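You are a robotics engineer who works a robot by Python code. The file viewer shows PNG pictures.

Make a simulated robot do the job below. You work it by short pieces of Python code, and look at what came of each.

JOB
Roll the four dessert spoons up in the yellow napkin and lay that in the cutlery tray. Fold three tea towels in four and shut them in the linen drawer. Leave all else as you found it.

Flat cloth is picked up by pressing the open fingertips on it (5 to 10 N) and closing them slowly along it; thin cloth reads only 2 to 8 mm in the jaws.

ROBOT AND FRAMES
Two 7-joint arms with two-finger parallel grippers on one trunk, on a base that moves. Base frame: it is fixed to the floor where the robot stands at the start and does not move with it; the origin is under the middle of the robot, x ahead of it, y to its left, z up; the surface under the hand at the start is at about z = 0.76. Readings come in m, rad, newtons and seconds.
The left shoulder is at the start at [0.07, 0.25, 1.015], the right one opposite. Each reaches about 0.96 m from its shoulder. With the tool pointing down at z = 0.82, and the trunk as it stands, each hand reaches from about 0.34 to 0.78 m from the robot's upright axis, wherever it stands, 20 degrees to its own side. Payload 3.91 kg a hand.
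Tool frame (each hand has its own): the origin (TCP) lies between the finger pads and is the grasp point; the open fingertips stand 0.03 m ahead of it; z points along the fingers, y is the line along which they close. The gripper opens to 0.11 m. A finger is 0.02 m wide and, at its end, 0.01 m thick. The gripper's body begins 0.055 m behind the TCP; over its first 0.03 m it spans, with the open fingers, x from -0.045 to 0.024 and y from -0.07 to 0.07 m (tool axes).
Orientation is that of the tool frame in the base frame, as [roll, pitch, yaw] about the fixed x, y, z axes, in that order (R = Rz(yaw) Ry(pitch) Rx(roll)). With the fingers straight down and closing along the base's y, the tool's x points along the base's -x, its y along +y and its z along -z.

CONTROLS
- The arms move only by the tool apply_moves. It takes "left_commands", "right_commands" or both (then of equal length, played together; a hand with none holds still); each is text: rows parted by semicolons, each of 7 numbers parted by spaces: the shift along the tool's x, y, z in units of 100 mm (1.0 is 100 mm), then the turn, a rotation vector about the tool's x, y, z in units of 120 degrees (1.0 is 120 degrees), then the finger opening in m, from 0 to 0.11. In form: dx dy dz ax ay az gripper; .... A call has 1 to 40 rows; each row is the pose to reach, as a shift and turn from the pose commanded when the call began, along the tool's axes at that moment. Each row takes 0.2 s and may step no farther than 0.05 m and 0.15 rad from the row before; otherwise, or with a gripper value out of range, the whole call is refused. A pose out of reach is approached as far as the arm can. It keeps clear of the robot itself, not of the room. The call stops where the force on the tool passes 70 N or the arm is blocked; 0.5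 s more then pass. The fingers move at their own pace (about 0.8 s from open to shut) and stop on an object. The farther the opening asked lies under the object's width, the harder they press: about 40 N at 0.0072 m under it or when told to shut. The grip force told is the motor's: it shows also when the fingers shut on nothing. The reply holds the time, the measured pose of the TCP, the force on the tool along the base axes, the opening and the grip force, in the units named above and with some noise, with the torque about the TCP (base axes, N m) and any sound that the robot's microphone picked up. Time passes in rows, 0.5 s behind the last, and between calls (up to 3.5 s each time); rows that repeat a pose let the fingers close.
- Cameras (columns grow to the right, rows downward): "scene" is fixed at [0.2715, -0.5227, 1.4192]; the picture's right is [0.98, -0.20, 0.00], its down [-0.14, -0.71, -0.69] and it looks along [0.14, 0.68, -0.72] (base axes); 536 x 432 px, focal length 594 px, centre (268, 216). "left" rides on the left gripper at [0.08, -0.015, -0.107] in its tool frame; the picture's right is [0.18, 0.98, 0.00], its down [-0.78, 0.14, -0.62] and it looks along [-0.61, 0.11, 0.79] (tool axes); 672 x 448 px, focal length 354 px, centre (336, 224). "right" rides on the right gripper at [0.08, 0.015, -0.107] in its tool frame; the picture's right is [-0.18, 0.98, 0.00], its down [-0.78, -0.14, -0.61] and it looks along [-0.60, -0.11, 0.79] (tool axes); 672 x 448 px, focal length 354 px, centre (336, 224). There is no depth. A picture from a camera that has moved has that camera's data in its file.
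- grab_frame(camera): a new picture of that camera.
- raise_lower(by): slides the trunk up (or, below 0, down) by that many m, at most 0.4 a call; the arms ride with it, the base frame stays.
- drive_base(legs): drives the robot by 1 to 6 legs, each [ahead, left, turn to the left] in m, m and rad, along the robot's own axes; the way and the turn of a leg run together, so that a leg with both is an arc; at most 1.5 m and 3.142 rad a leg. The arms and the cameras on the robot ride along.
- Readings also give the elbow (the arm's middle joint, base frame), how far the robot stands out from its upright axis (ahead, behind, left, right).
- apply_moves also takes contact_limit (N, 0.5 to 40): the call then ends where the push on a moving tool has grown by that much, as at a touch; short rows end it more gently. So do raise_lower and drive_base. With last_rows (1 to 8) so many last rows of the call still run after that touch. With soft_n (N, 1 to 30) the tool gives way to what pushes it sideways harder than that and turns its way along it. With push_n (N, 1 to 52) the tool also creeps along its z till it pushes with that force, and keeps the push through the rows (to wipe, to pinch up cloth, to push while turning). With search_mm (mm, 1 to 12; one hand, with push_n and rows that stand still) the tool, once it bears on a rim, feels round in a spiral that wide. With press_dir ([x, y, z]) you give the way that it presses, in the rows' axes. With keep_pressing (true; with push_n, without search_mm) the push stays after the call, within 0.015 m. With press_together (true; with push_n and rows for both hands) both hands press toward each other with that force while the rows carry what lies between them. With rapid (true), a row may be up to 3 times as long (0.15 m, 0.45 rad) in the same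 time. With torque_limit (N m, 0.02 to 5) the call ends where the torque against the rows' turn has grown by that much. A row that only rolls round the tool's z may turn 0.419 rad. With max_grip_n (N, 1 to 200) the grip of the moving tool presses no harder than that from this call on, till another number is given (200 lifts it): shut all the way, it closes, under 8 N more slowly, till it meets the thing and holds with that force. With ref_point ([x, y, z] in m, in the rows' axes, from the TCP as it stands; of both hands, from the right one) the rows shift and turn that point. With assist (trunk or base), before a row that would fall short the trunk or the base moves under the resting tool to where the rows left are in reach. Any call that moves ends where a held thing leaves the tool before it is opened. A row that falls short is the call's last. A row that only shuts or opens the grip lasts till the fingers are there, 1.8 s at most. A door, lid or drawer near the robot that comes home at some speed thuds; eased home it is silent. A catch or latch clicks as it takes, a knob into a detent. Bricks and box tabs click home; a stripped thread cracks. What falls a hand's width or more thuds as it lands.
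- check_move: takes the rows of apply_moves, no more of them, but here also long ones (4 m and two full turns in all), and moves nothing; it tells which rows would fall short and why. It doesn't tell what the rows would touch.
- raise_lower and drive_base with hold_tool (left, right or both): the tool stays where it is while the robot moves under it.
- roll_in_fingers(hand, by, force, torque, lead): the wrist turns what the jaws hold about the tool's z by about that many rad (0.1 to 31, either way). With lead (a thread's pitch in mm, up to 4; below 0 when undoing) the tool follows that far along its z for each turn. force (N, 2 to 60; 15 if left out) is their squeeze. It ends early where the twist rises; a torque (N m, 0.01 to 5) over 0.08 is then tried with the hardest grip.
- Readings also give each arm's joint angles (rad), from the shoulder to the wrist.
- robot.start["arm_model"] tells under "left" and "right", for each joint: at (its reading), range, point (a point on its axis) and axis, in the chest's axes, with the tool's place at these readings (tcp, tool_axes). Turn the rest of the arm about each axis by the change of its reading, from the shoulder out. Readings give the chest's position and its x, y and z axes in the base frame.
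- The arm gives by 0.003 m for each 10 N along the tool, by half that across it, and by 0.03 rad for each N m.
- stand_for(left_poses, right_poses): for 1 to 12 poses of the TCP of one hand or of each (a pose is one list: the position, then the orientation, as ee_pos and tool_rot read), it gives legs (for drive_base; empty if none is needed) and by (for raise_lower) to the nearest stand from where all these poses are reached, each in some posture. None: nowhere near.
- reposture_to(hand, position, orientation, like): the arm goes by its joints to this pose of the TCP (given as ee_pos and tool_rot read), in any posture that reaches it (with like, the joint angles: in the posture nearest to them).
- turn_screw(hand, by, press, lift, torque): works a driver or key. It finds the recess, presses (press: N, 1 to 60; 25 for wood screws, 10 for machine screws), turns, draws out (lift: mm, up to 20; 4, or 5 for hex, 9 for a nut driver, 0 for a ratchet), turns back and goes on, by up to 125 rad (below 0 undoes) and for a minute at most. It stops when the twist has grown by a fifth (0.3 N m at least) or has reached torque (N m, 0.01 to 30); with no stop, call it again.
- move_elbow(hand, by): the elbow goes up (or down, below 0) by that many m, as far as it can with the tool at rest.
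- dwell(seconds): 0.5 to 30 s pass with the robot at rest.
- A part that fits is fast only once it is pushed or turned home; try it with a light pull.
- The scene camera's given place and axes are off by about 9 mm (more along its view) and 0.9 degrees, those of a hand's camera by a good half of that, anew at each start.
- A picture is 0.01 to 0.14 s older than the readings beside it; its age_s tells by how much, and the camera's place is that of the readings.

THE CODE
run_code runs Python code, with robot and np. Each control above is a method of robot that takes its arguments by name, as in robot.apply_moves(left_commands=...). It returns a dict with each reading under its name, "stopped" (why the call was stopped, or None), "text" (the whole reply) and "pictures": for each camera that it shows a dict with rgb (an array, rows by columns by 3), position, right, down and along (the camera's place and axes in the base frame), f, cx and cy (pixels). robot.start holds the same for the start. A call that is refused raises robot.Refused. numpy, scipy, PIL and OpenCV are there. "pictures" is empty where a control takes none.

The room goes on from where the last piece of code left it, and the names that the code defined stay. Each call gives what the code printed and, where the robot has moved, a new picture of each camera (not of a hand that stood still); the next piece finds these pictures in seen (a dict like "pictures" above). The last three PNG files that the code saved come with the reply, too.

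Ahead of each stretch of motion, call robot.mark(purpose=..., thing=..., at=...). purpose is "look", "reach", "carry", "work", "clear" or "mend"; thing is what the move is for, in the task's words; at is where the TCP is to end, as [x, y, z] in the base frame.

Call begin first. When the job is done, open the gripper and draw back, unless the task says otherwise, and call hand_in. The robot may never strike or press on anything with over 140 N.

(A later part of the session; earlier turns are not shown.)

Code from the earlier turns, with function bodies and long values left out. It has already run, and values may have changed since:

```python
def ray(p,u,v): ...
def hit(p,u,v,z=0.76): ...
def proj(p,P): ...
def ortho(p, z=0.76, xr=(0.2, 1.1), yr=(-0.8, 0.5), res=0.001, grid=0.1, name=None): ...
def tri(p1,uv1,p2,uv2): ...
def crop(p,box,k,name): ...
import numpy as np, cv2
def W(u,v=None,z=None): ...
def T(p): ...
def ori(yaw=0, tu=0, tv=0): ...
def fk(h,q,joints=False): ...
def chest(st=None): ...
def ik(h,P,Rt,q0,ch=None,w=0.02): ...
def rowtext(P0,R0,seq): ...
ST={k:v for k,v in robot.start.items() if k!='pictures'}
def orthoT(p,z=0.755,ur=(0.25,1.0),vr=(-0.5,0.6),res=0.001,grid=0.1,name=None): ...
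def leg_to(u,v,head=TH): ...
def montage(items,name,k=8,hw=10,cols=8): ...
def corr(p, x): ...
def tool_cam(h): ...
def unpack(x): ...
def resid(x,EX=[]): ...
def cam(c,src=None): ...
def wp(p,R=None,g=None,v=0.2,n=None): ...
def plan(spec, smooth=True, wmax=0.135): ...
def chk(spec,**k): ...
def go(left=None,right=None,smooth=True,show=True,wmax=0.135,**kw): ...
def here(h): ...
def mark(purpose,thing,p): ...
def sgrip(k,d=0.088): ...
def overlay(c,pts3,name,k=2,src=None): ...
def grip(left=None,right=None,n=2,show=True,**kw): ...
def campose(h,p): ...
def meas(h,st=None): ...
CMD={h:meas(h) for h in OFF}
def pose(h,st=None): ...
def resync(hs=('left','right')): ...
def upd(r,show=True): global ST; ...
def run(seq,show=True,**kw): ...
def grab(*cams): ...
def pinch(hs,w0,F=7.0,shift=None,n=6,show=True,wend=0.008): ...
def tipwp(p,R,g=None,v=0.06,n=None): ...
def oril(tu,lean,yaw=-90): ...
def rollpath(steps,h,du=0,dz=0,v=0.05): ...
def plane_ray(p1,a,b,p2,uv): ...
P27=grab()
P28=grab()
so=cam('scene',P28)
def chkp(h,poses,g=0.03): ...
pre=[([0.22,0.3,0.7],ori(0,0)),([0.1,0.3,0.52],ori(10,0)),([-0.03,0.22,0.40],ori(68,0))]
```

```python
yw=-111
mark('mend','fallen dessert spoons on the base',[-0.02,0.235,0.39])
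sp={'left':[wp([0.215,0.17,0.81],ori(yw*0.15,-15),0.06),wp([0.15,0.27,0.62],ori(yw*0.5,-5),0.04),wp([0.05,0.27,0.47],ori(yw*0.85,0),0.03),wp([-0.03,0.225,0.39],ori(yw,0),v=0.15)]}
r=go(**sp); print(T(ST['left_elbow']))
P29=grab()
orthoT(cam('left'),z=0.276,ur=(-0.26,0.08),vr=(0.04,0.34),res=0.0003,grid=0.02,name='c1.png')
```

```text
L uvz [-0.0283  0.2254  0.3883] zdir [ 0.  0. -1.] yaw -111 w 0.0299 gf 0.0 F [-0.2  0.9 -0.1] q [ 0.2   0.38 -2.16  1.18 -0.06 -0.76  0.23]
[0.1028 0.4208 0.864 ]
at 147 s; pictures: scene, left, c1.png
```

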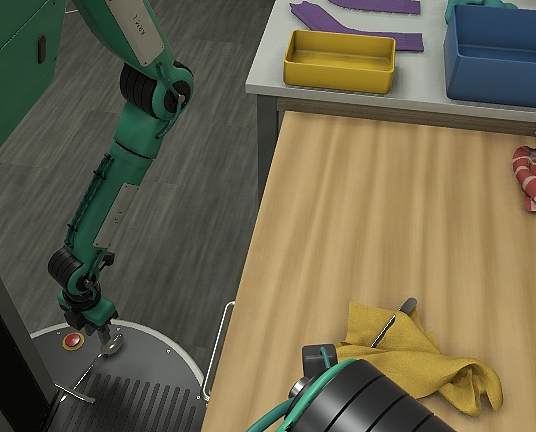

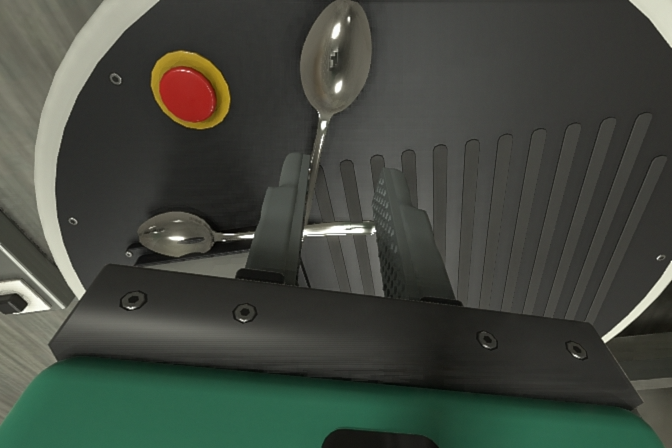

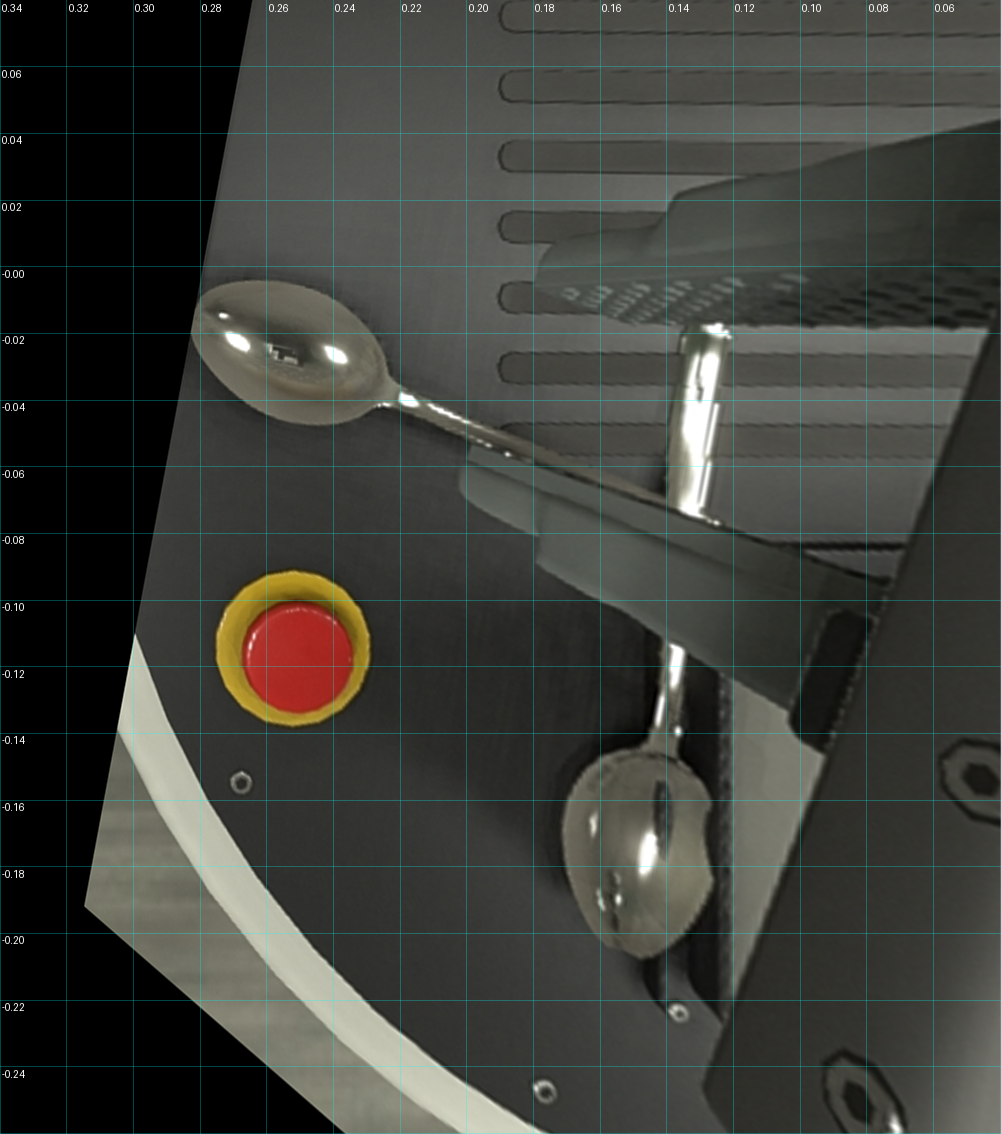

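```python
crop(P29['left'],(260,90,400,290),6,'c1.png'); crop(P29['scene'],(35,320,135,420),10,'c2.png')
so,cl=cam('scene',P28),cam('left',P29); c27=cam('left',P27)
for nm,a,b,c in(('Eneck',(101.5,354),(325,115),(407,29.5)),('Fend',(94.5,402),(378,230),(355.5,33)),('Etip',(121.5,333),(350,-2),(431,46))):
    p,e=tri(so,a,cl,b); p2,e2=tri(c27,c,cl,b); print(nm,T(p),e,T(p2),e2)
print('screw',[T(tri(so,a,cl,b)[0]) for a,b in(((58.5,333),(116,78.5)),((198.5,397.5),(660,257.5)))])
```

```text
Eneck [-0.0385  0.2262  0.2837] 0.0033366197100976646 [-0.037   0.2262  0.2817] 0.00025005102344657736
Fend [-0.0164  0.1217  0.2726] 0.002331073921868447 [-0.0145  0.123   0.2728] 0.0019298284042102607
Etip [-0.0134  0.2832  0.2871] 0.0018280923914903813 [-0.0135  0.2826  0.2846] 0.00247973830344463
screw [array([-0.1602,  0.2672,  0.2704]), array([0.1843, 0.1244, 0.3272])]
at 147 s; pictures: c1.png, c2.png
```

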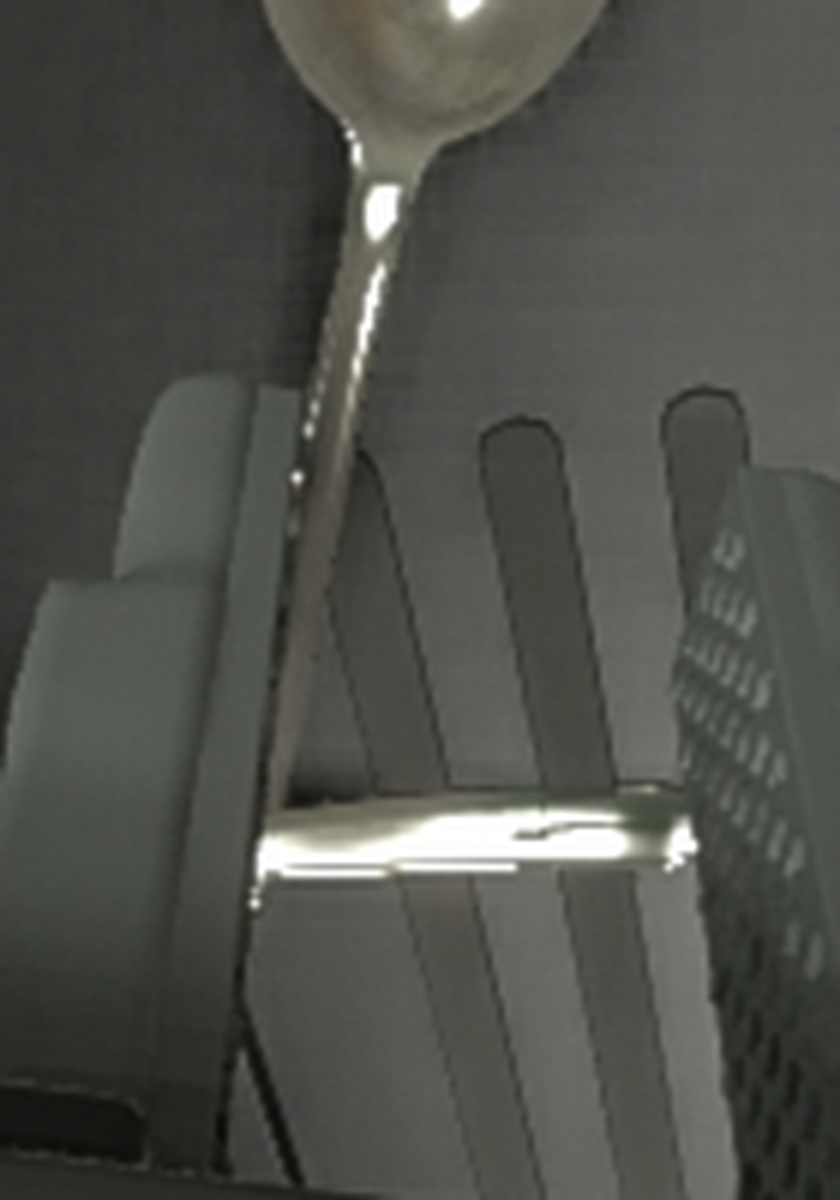

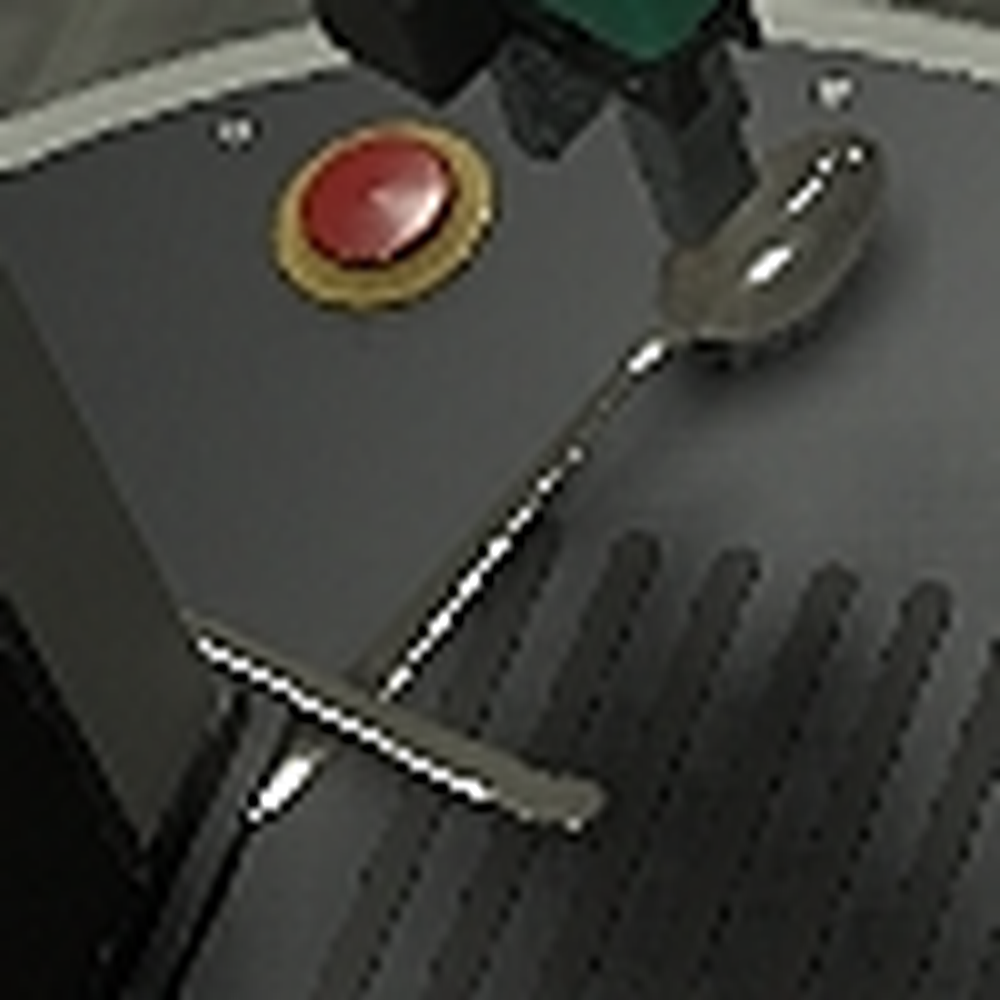

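```python
gE=np.array([-0.0440,0.2093]); yE=68-180
mark('mend','fallen dessert spoon on the base',[*gE,0.305])
r=go(left=[wp([*gE,0.33],ori(yE),0.026,v=0.1),wp([*gE,0.3055],v=0.04)])
P30=grab('left')
pn=T(hit(cam('left'),*proj(cam('left'),W(*gE,0.282))[0],0.282))
overlay('left',[[*gE,0.282]],'c1.png')
```

```text
L uvz [-0.0436  0.2083  0.3044] zdir [-0. -0. -1.] yaw -112 w 0.0262 gf 0.1 F [ 0.2 -0.3 -0.1] q [ 0.04  0.13 -2.12  0.59 -0.09 -0.46  0.25]
at 149 s; pictures: scene, left, c1.png
```

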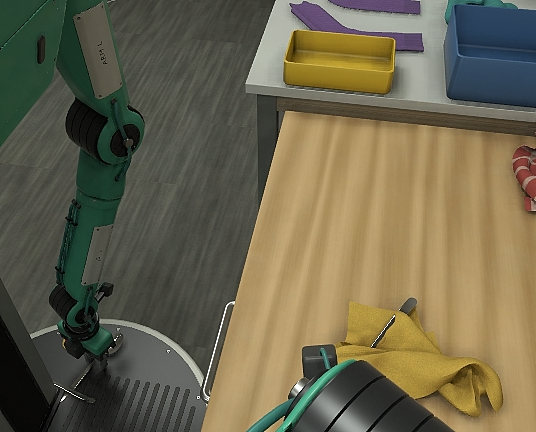

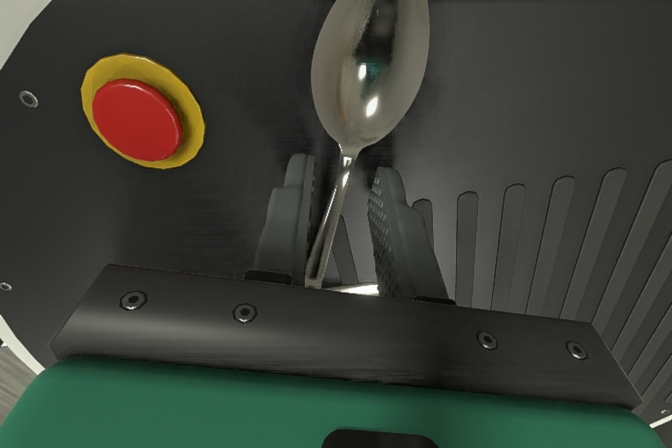

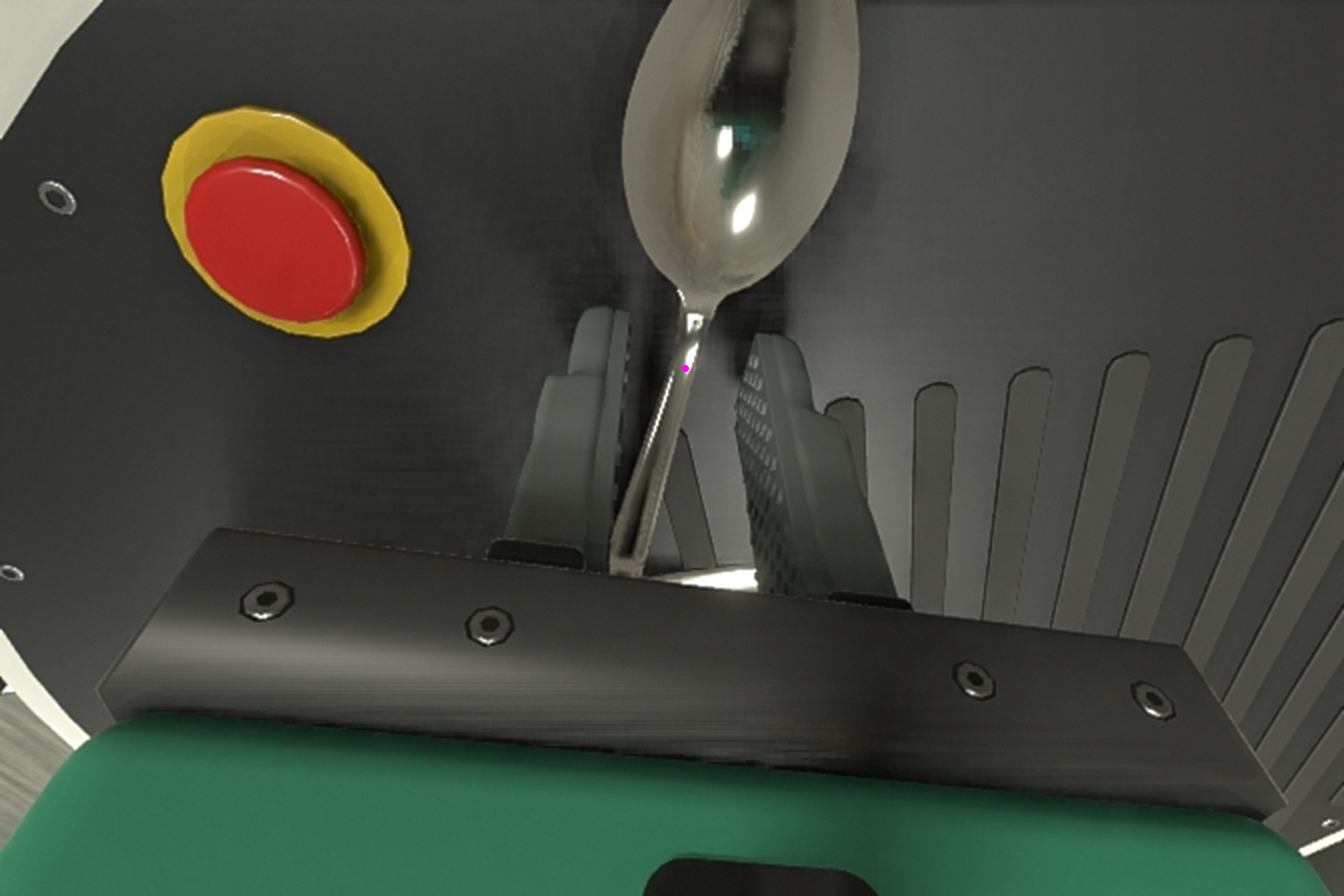

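```python
p0=here('left')
r=go(left=[wp(p0,g=0.013,n=2),wp(p0,g=0.0,n=2)],smooth=False)
assert 0.003<ST['left_grip_width']<0.009
mark('mend','fallen dessert spoons on the base',[p0[0],p0[1]+0.065,0.312])
r=go(left=[wp(p0+[0,0,0.007],v=0.02),wp(p0+[0.0,0.065,0.007],v=0.04)],smooth=False)
P31=grab()
crop(P31['scene'],(20,290,170,432),8,'c1.png')
```

```text
L uvz [-0.0433  0.208   0.3047] zdir [-0.   -0.01 -1.  ] yaw -112 w 0.0053 gf 40.2 F [0.7 0.1 1.3] q [ 0.04  0.13 -2.12  0.6  -0.09 -0.46  0.24]
L uvz [-0.0443  0.274   0.3113] zdir [-0.   -0.01 -1.  ] yaw -112 w 0.0053 gf 39.8 F [ 0.2  0.5 -0.9] q [ 0.06  0.26 -2.11  0.69 -0.21 -0.44  0.34]
at 153 s; pictures: scene, left, c1.png
```

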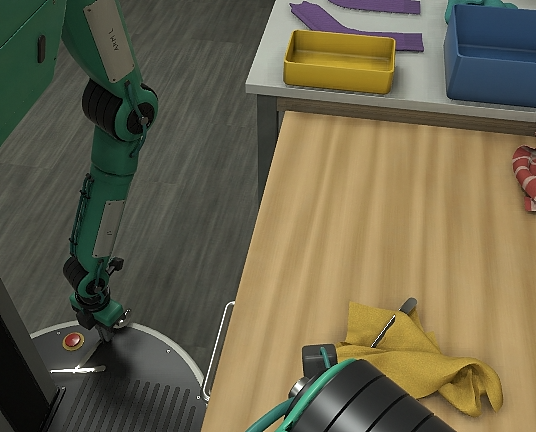

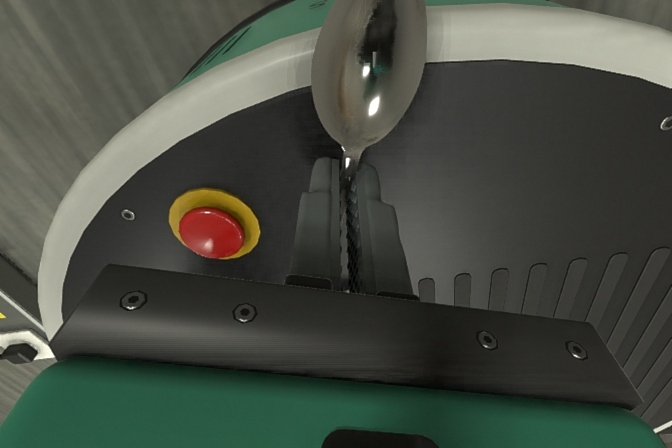

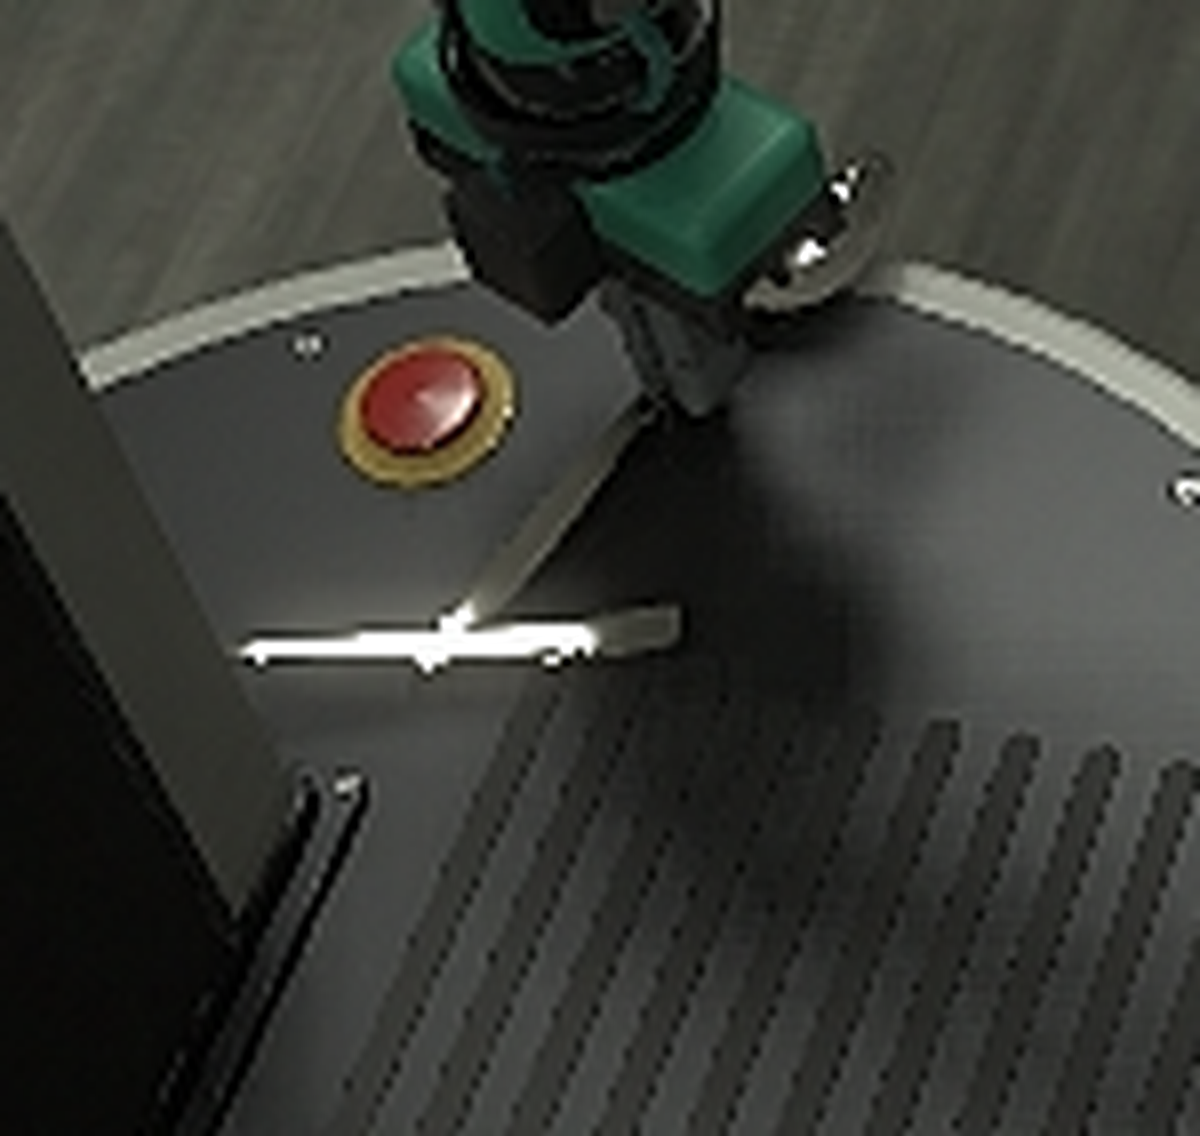

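```python
p0=here('left')
r=go(left=[wp(p0+[-0.006,0.024,0.0],v=0.04),wp(p0+[0.0,0.042,-0.004],v=0.04),wp(p0+[0.008,0.06,0.02],v=0.08)],smooth=False)
P32=grab()
so=cam('scene'); crop(P32['scene'],(20,290,170,432),8,'c1.png')
orthoT(so,z=0.765,ur=(0.35,0.72),vr=(-0.15,0.25),res=0.0004,grid=0.05,name='c2.png')
```

```text
L uvz [-0.037   0.3339  0.3314] zdir [-0.   -0.01 -1.  ] yaw -112 w 0.0051 gf 40.9 F [-0.3 -0.1 -0.9] q [ 0.1   0.41 -2.13  0.85 -0.29 -0.45  0.39]
at 155 s; pictures: scene, left, c1.png, c2.png
```

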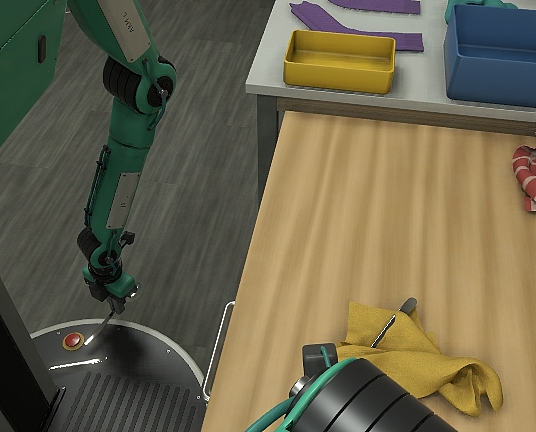

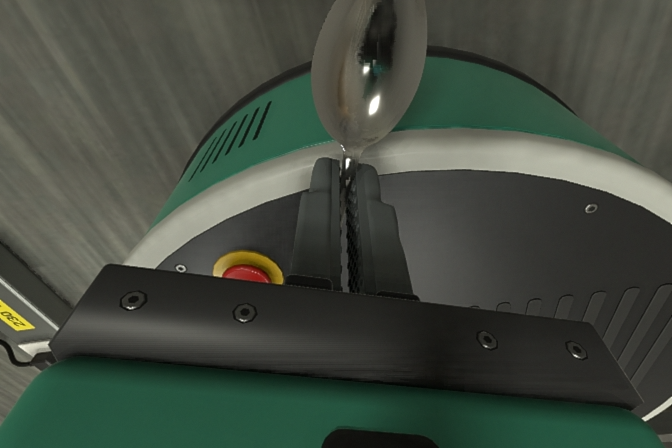

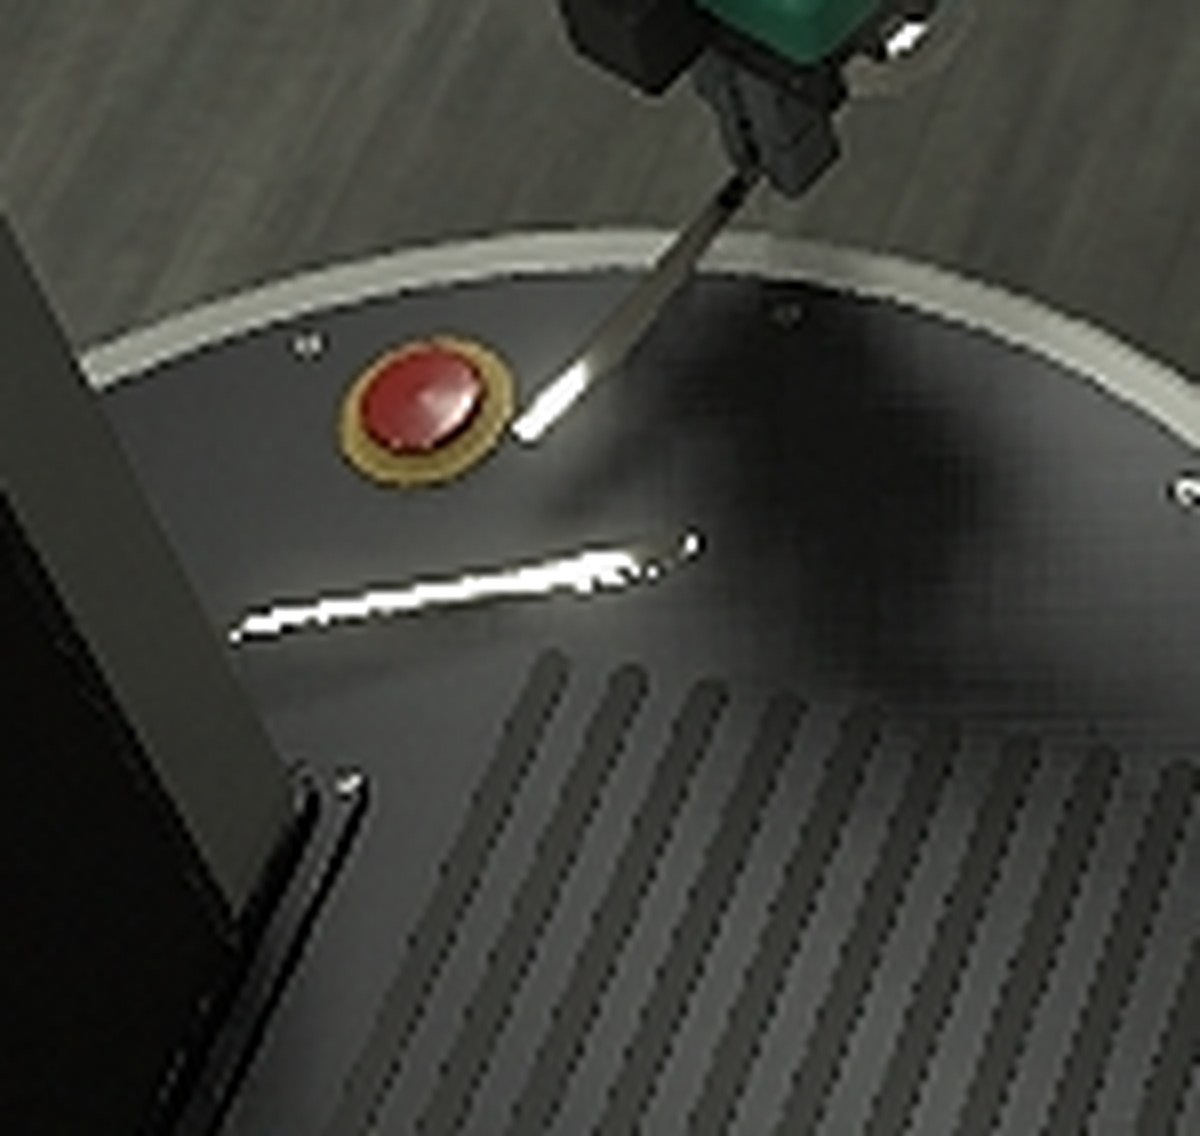

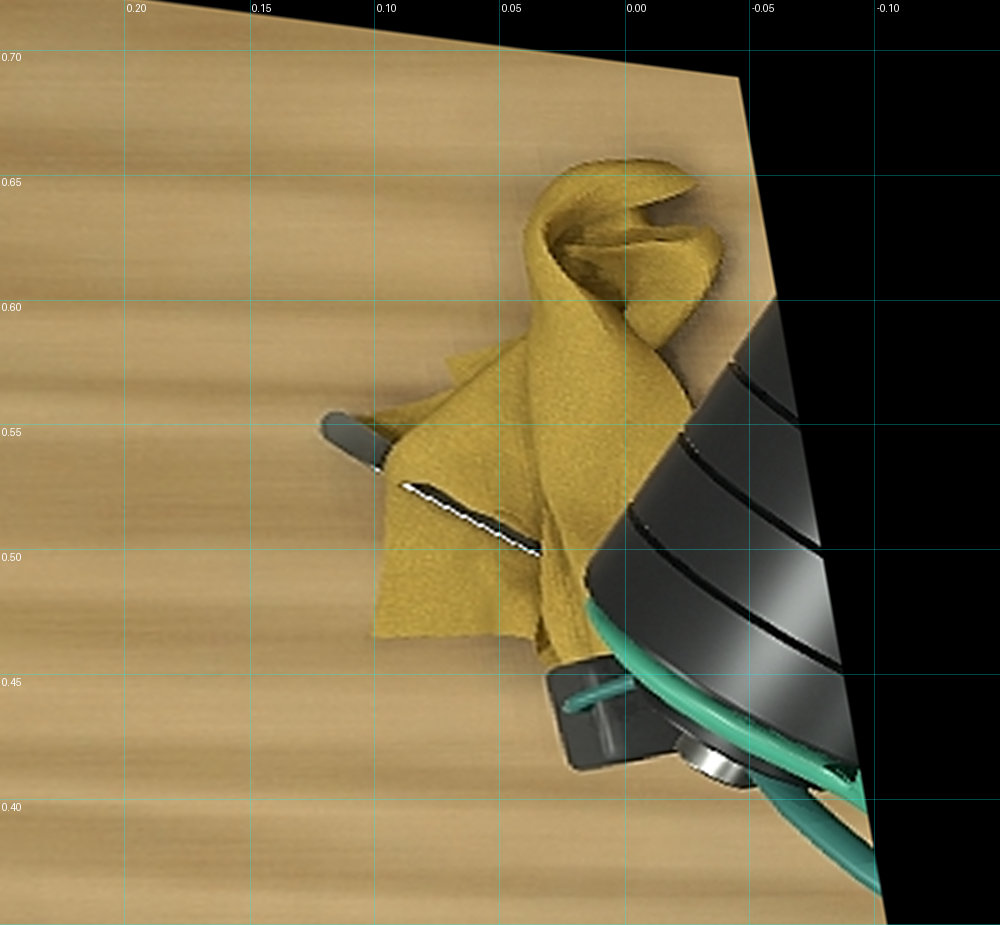

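```python
PK=np.array([0.46,0.40])
sp={'left':[wp([0.06,0.35,0.47],ori(-105)),wp([0.17,0.37,0.64],ori(-98)),wp([0.22,0.38,0.78],ori(-92)),wp([0.27,0.39,0.84],ori(-90)),wp([PK[0]-0.02,PK[1],0.835]),wp([*PK,0.803],v=0.1)]}
chk(sp)
```

```text
24 rows: every row is in reach
at 155 s; pictures: scene
```

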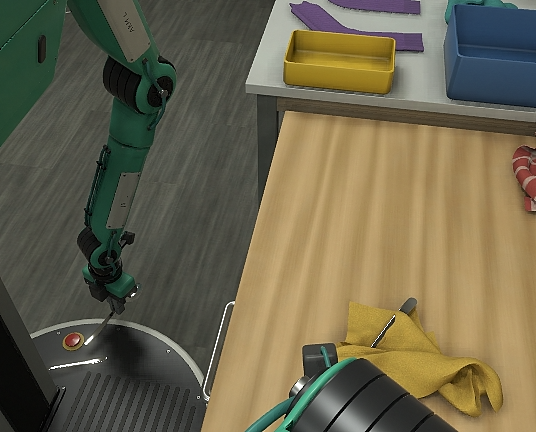

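```python
mark('mend','fallen dessert spoon back onto the table',[*PK,0.795])
sp['left'].append(wp([*PK,0.795],v=0.02))
r=go(**sp)
r=go(left=[wp([*PK,0.795],g=0.022,n=2),wp([*PK,0.84],g=0.03,v=0.12)],smooth=False,show=False)
# next: the spoon caught in the napkin
mark('mend','dessert spoon caught in the napkin',[0.545,0.12,0.87])
r=go(left=[wp([0.53,0.20,0.875],ori(-110),0.04),wp([0.535,0.10,0.875],ori(-120),0.04)])
P33=grab()
crop(P33['left'],(150,0,560,300),3,'c1.png'); crop(P33['scene'],(320,270,520,432),6,'c2.png')
```

```text
L uvz [0.4596 0.4001 0.7971] zdir [ 0.01 -0.   -1.  ] yaw -90 w 0.0052 gf 40.0 F [-0.6 -0.3 -0.3] q [ 1.32  1.08 -1.93  1.86  1.25 -1.05 -0.68]
L uvz [0.5347 0.0993 0.8747] zdir [ 0.    0.01 -1.  ] yaw -120 w 0.0402 gf 0.1 F [-0.5 -0.4  1.5] q [ 1.43  0.41 -1.82  1.65  1.4  -1.29 -0.81]
at 166 s; pictures: scene, left, c1.png, c2.png
```

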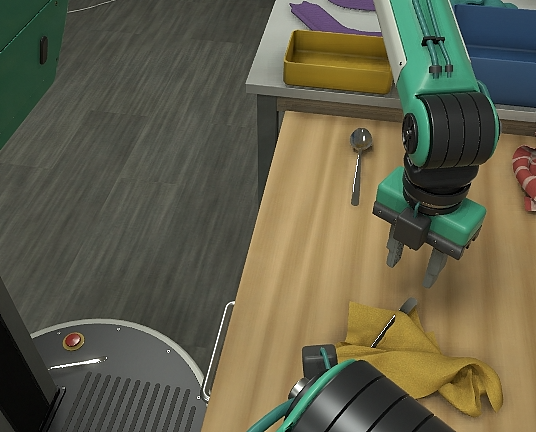

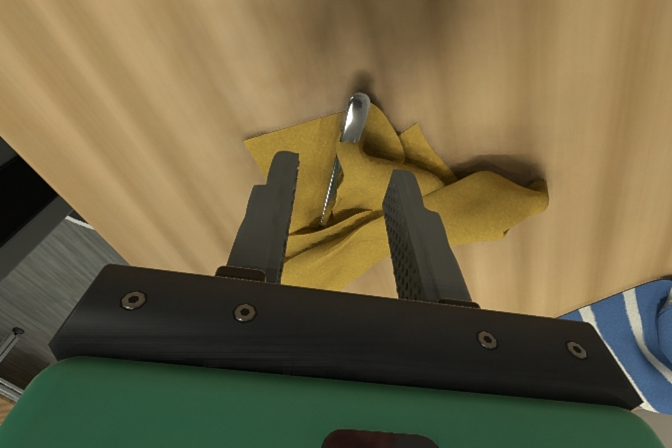

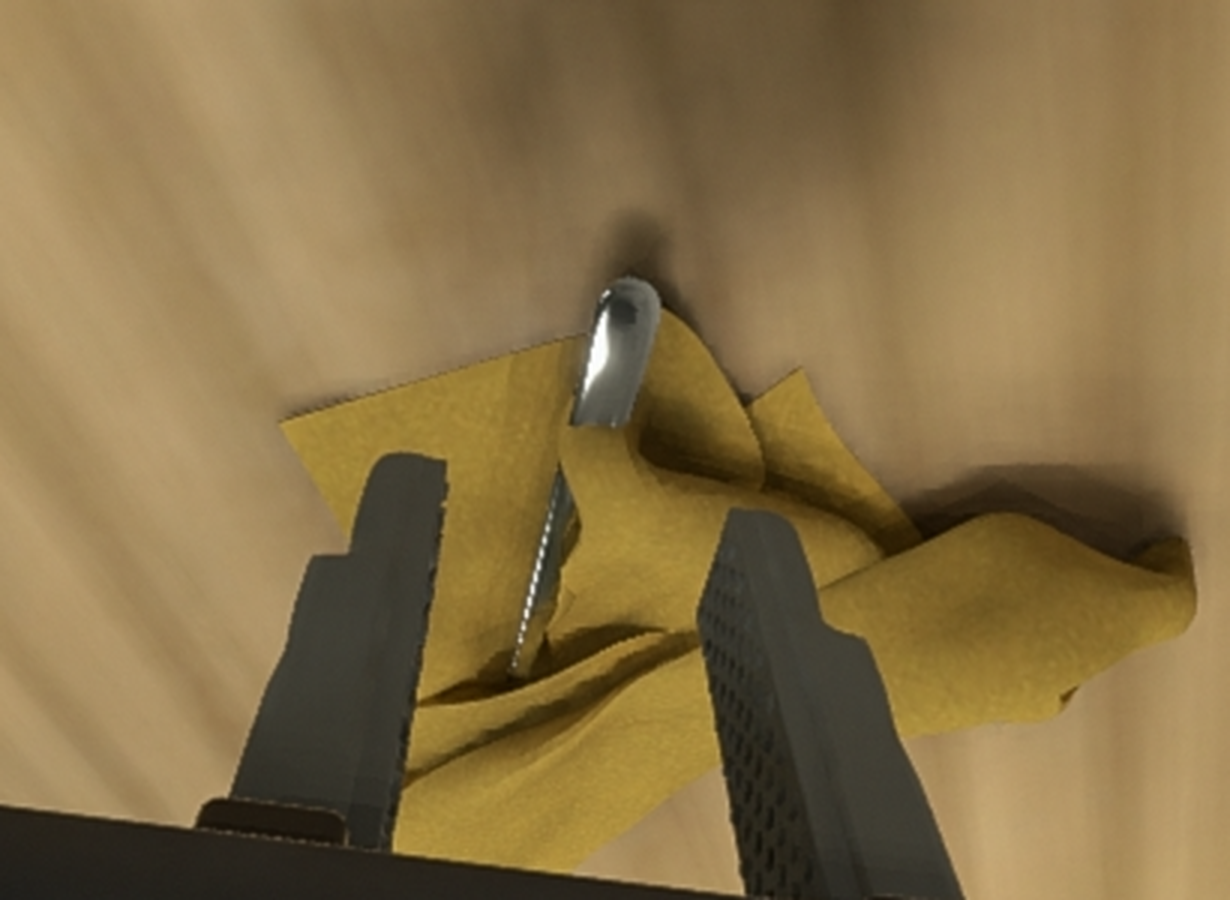

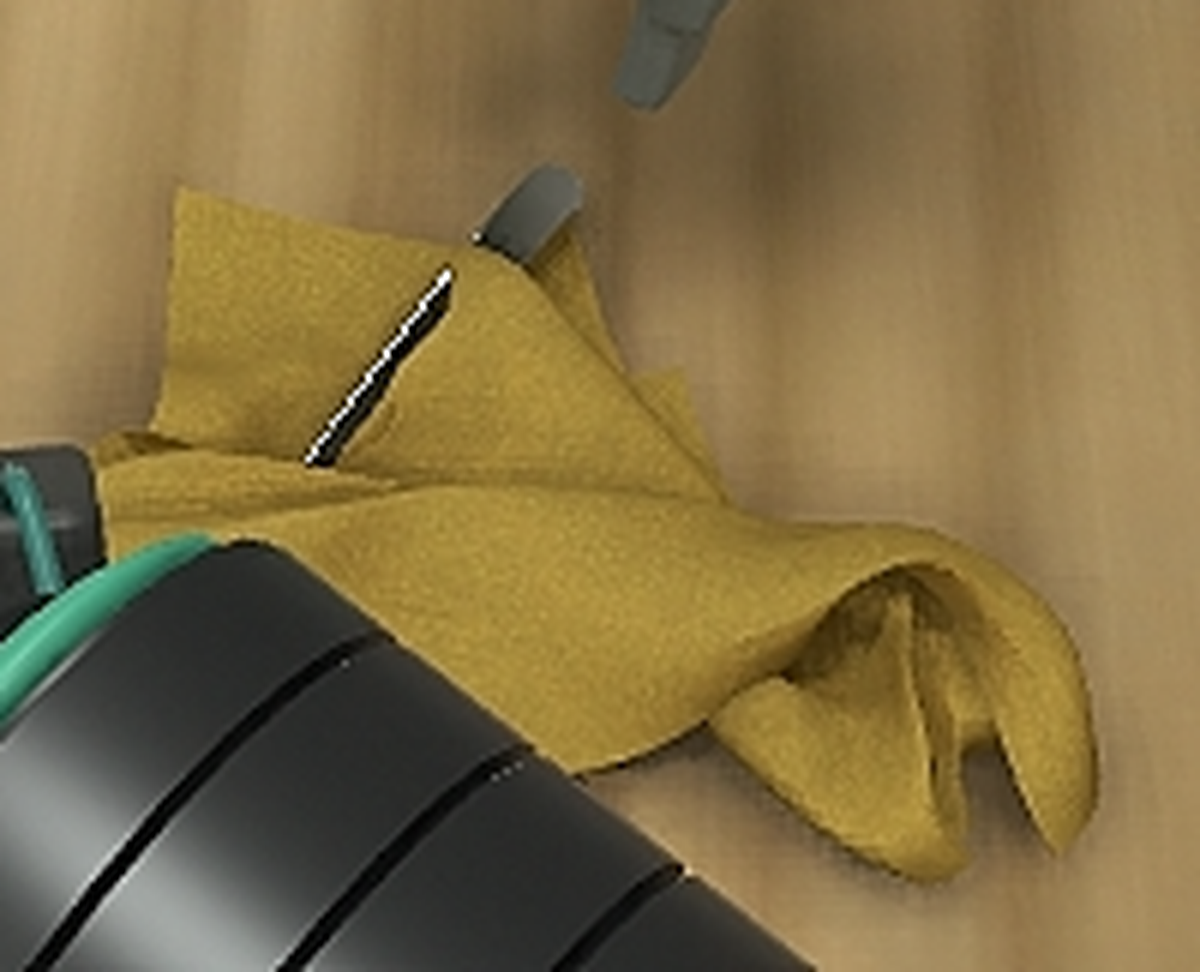

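```python
so,cl=cam('scene',P33),cam('left',P33)
for nm,a,b in(('end',(414,298),(360,93)),('pierce',(404,311),(350,142)),('neck',(373,347),(322,224)),('K1',(350,301),(243,141)),('K2',(433,331),(417,123))):
    p,e=tri(so,a,cl,b); print(nm,T(p),e)
mark('mend','corner of the yellow napkin',[0.63,-0.04,0.87])
r=go(left=[wp([0.50,0.27,0.88],ori(-100),0.04)],right=[wp([0.62,-0.06,0.885],ori(-45),0.06)])
P34=grab()
crop(P34['right'],(150,0,560,300),3,'c1.png'); orthoT(cam('right'),z=0.77,ur=(0.45,0.72),vr=(-0.15,0.15),res=0.0003,grid=0.02,name='c2.png')
```

```text
end [0.5491 0.1113 0.7785] 1.638927558708654e-05
pierce [0.5353 0.086  0.7811] 0.0011702596451137449
neck [0.4968 0.0285 0.7764] 0.005194156617905553
K1 [0.466  0.1026 0.7638] 0.00029135087177804646
K2 [0.577  0.0751 0.7612] 0.0005031745658161576
L uvz [0.499  0.2687 0.8789] zdir [-0. -0. -1.] yaw -100 w 0.0402 gf 0.1 F [ 0.5  0.3 -0.1] q [ 1.45  0.83 -1.86  1.89  1.37 -1.24 -0.63]
R uvz [ 0.6184 -0.0602  0.8857] zdir [-0.01 -0.   -1.  ] yaw -45 w 0.06 gf 0.0 F [ 0.2 -0.3  0.6] q [ 1.32  0.42 -1.58  1.4  -1.78  1.42 -1.37]
at 169 s; pictures: scene, right, left, c1.png, c2.png
```

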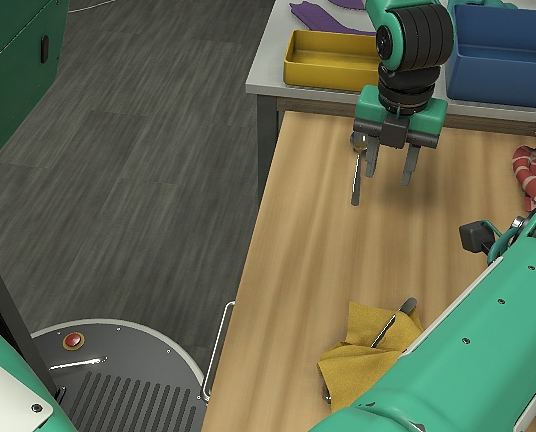

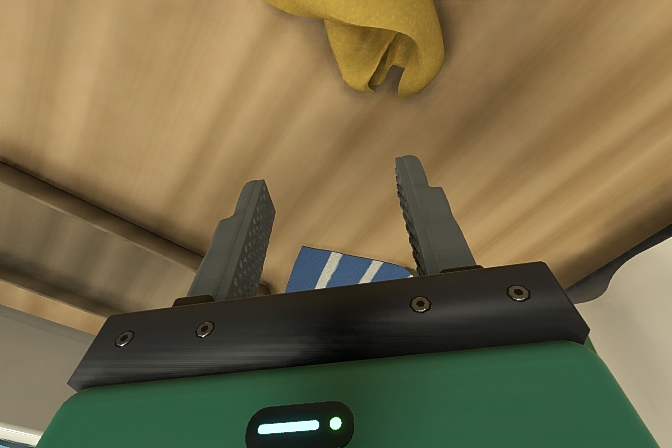

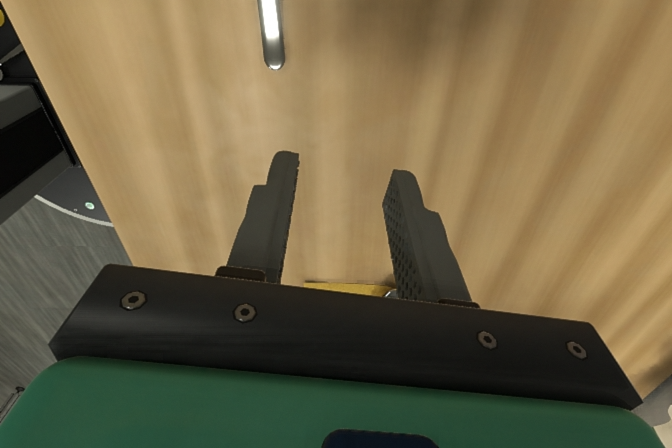

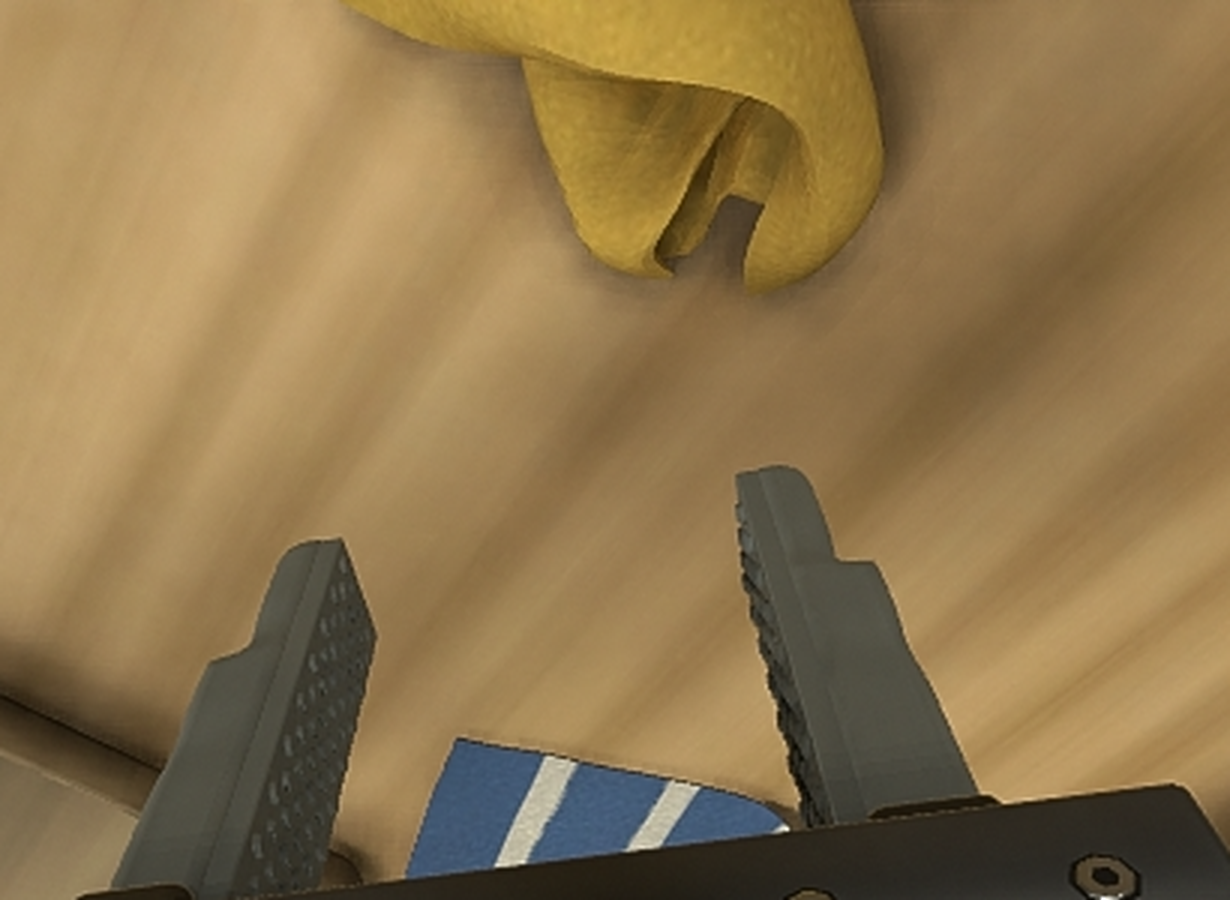

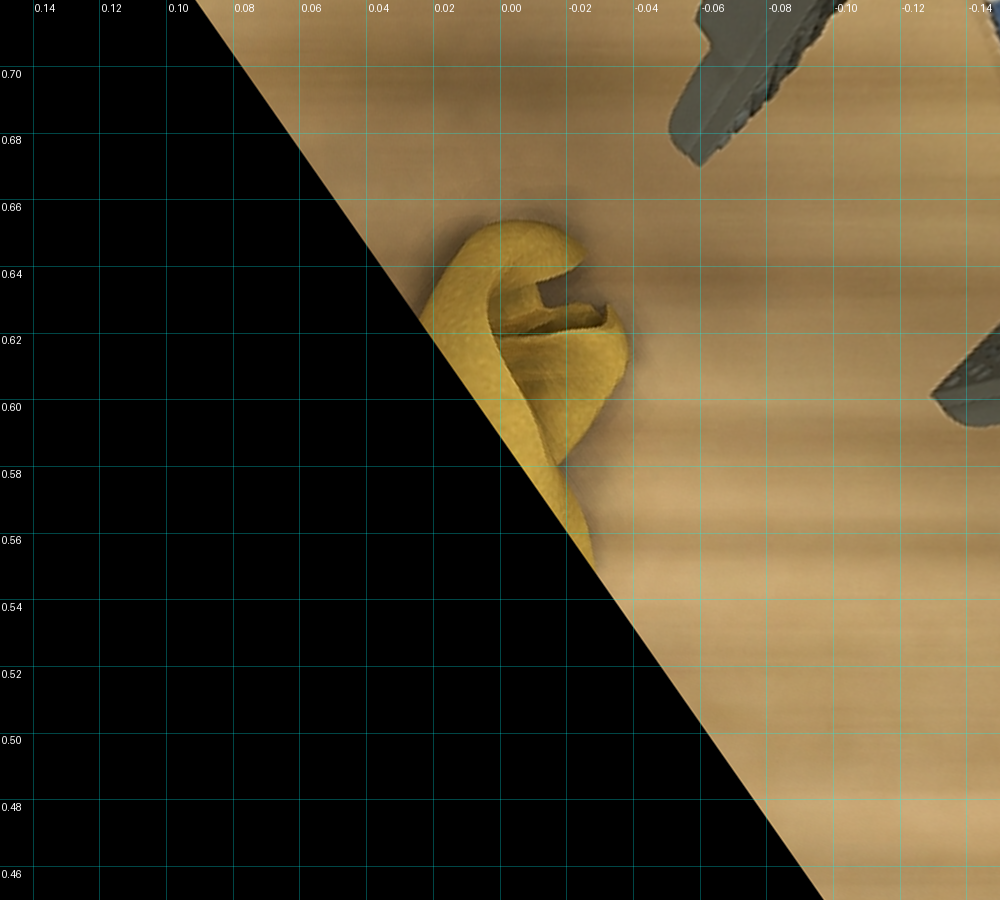

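```python
mark('mend','corner of the yellow napkin',[0.648,-0.014,0.794])
r=go(right=[wp([0.648,-0.014,0.83],ori(-90),0.028,v=0.12),wp([0.648,-0.014,0.7935],v=0.06)])
P35=grab('right')
p0=here('right')
r=go(right=[wp(p0,g=0.012,n=2),wp(p0,g=0.0,n=2)],smooth=False)
P36=grab('right')
crop(P35['right'],(200,40,480,300),4,'c1.png'); crop(P36['right'],(200,40,480,300),4,'c2.png')
```

```text
R uvz [ 0.6476 -0.0127  0.7932] zdir [ 0. -0. -1.] yaw -90 w 0.0279 gf 0.0 F [0.3 1.  0. ] q [ 1.18  0.22 -1.58  1.06 -1.87  1.31 -0.69]
R uvz [ 0.6473 -0.0127  0.7937] zdir [-0. -0. -1.] yaw -90 w 0.0023 gf 40.1 F [0.3 0.  1. ] q [ 1.18  0.22 -1.58  1.06 -1.87  1.32 -0.69]
at 174 s; pictures: scene, right, c1.png, c2.png
```

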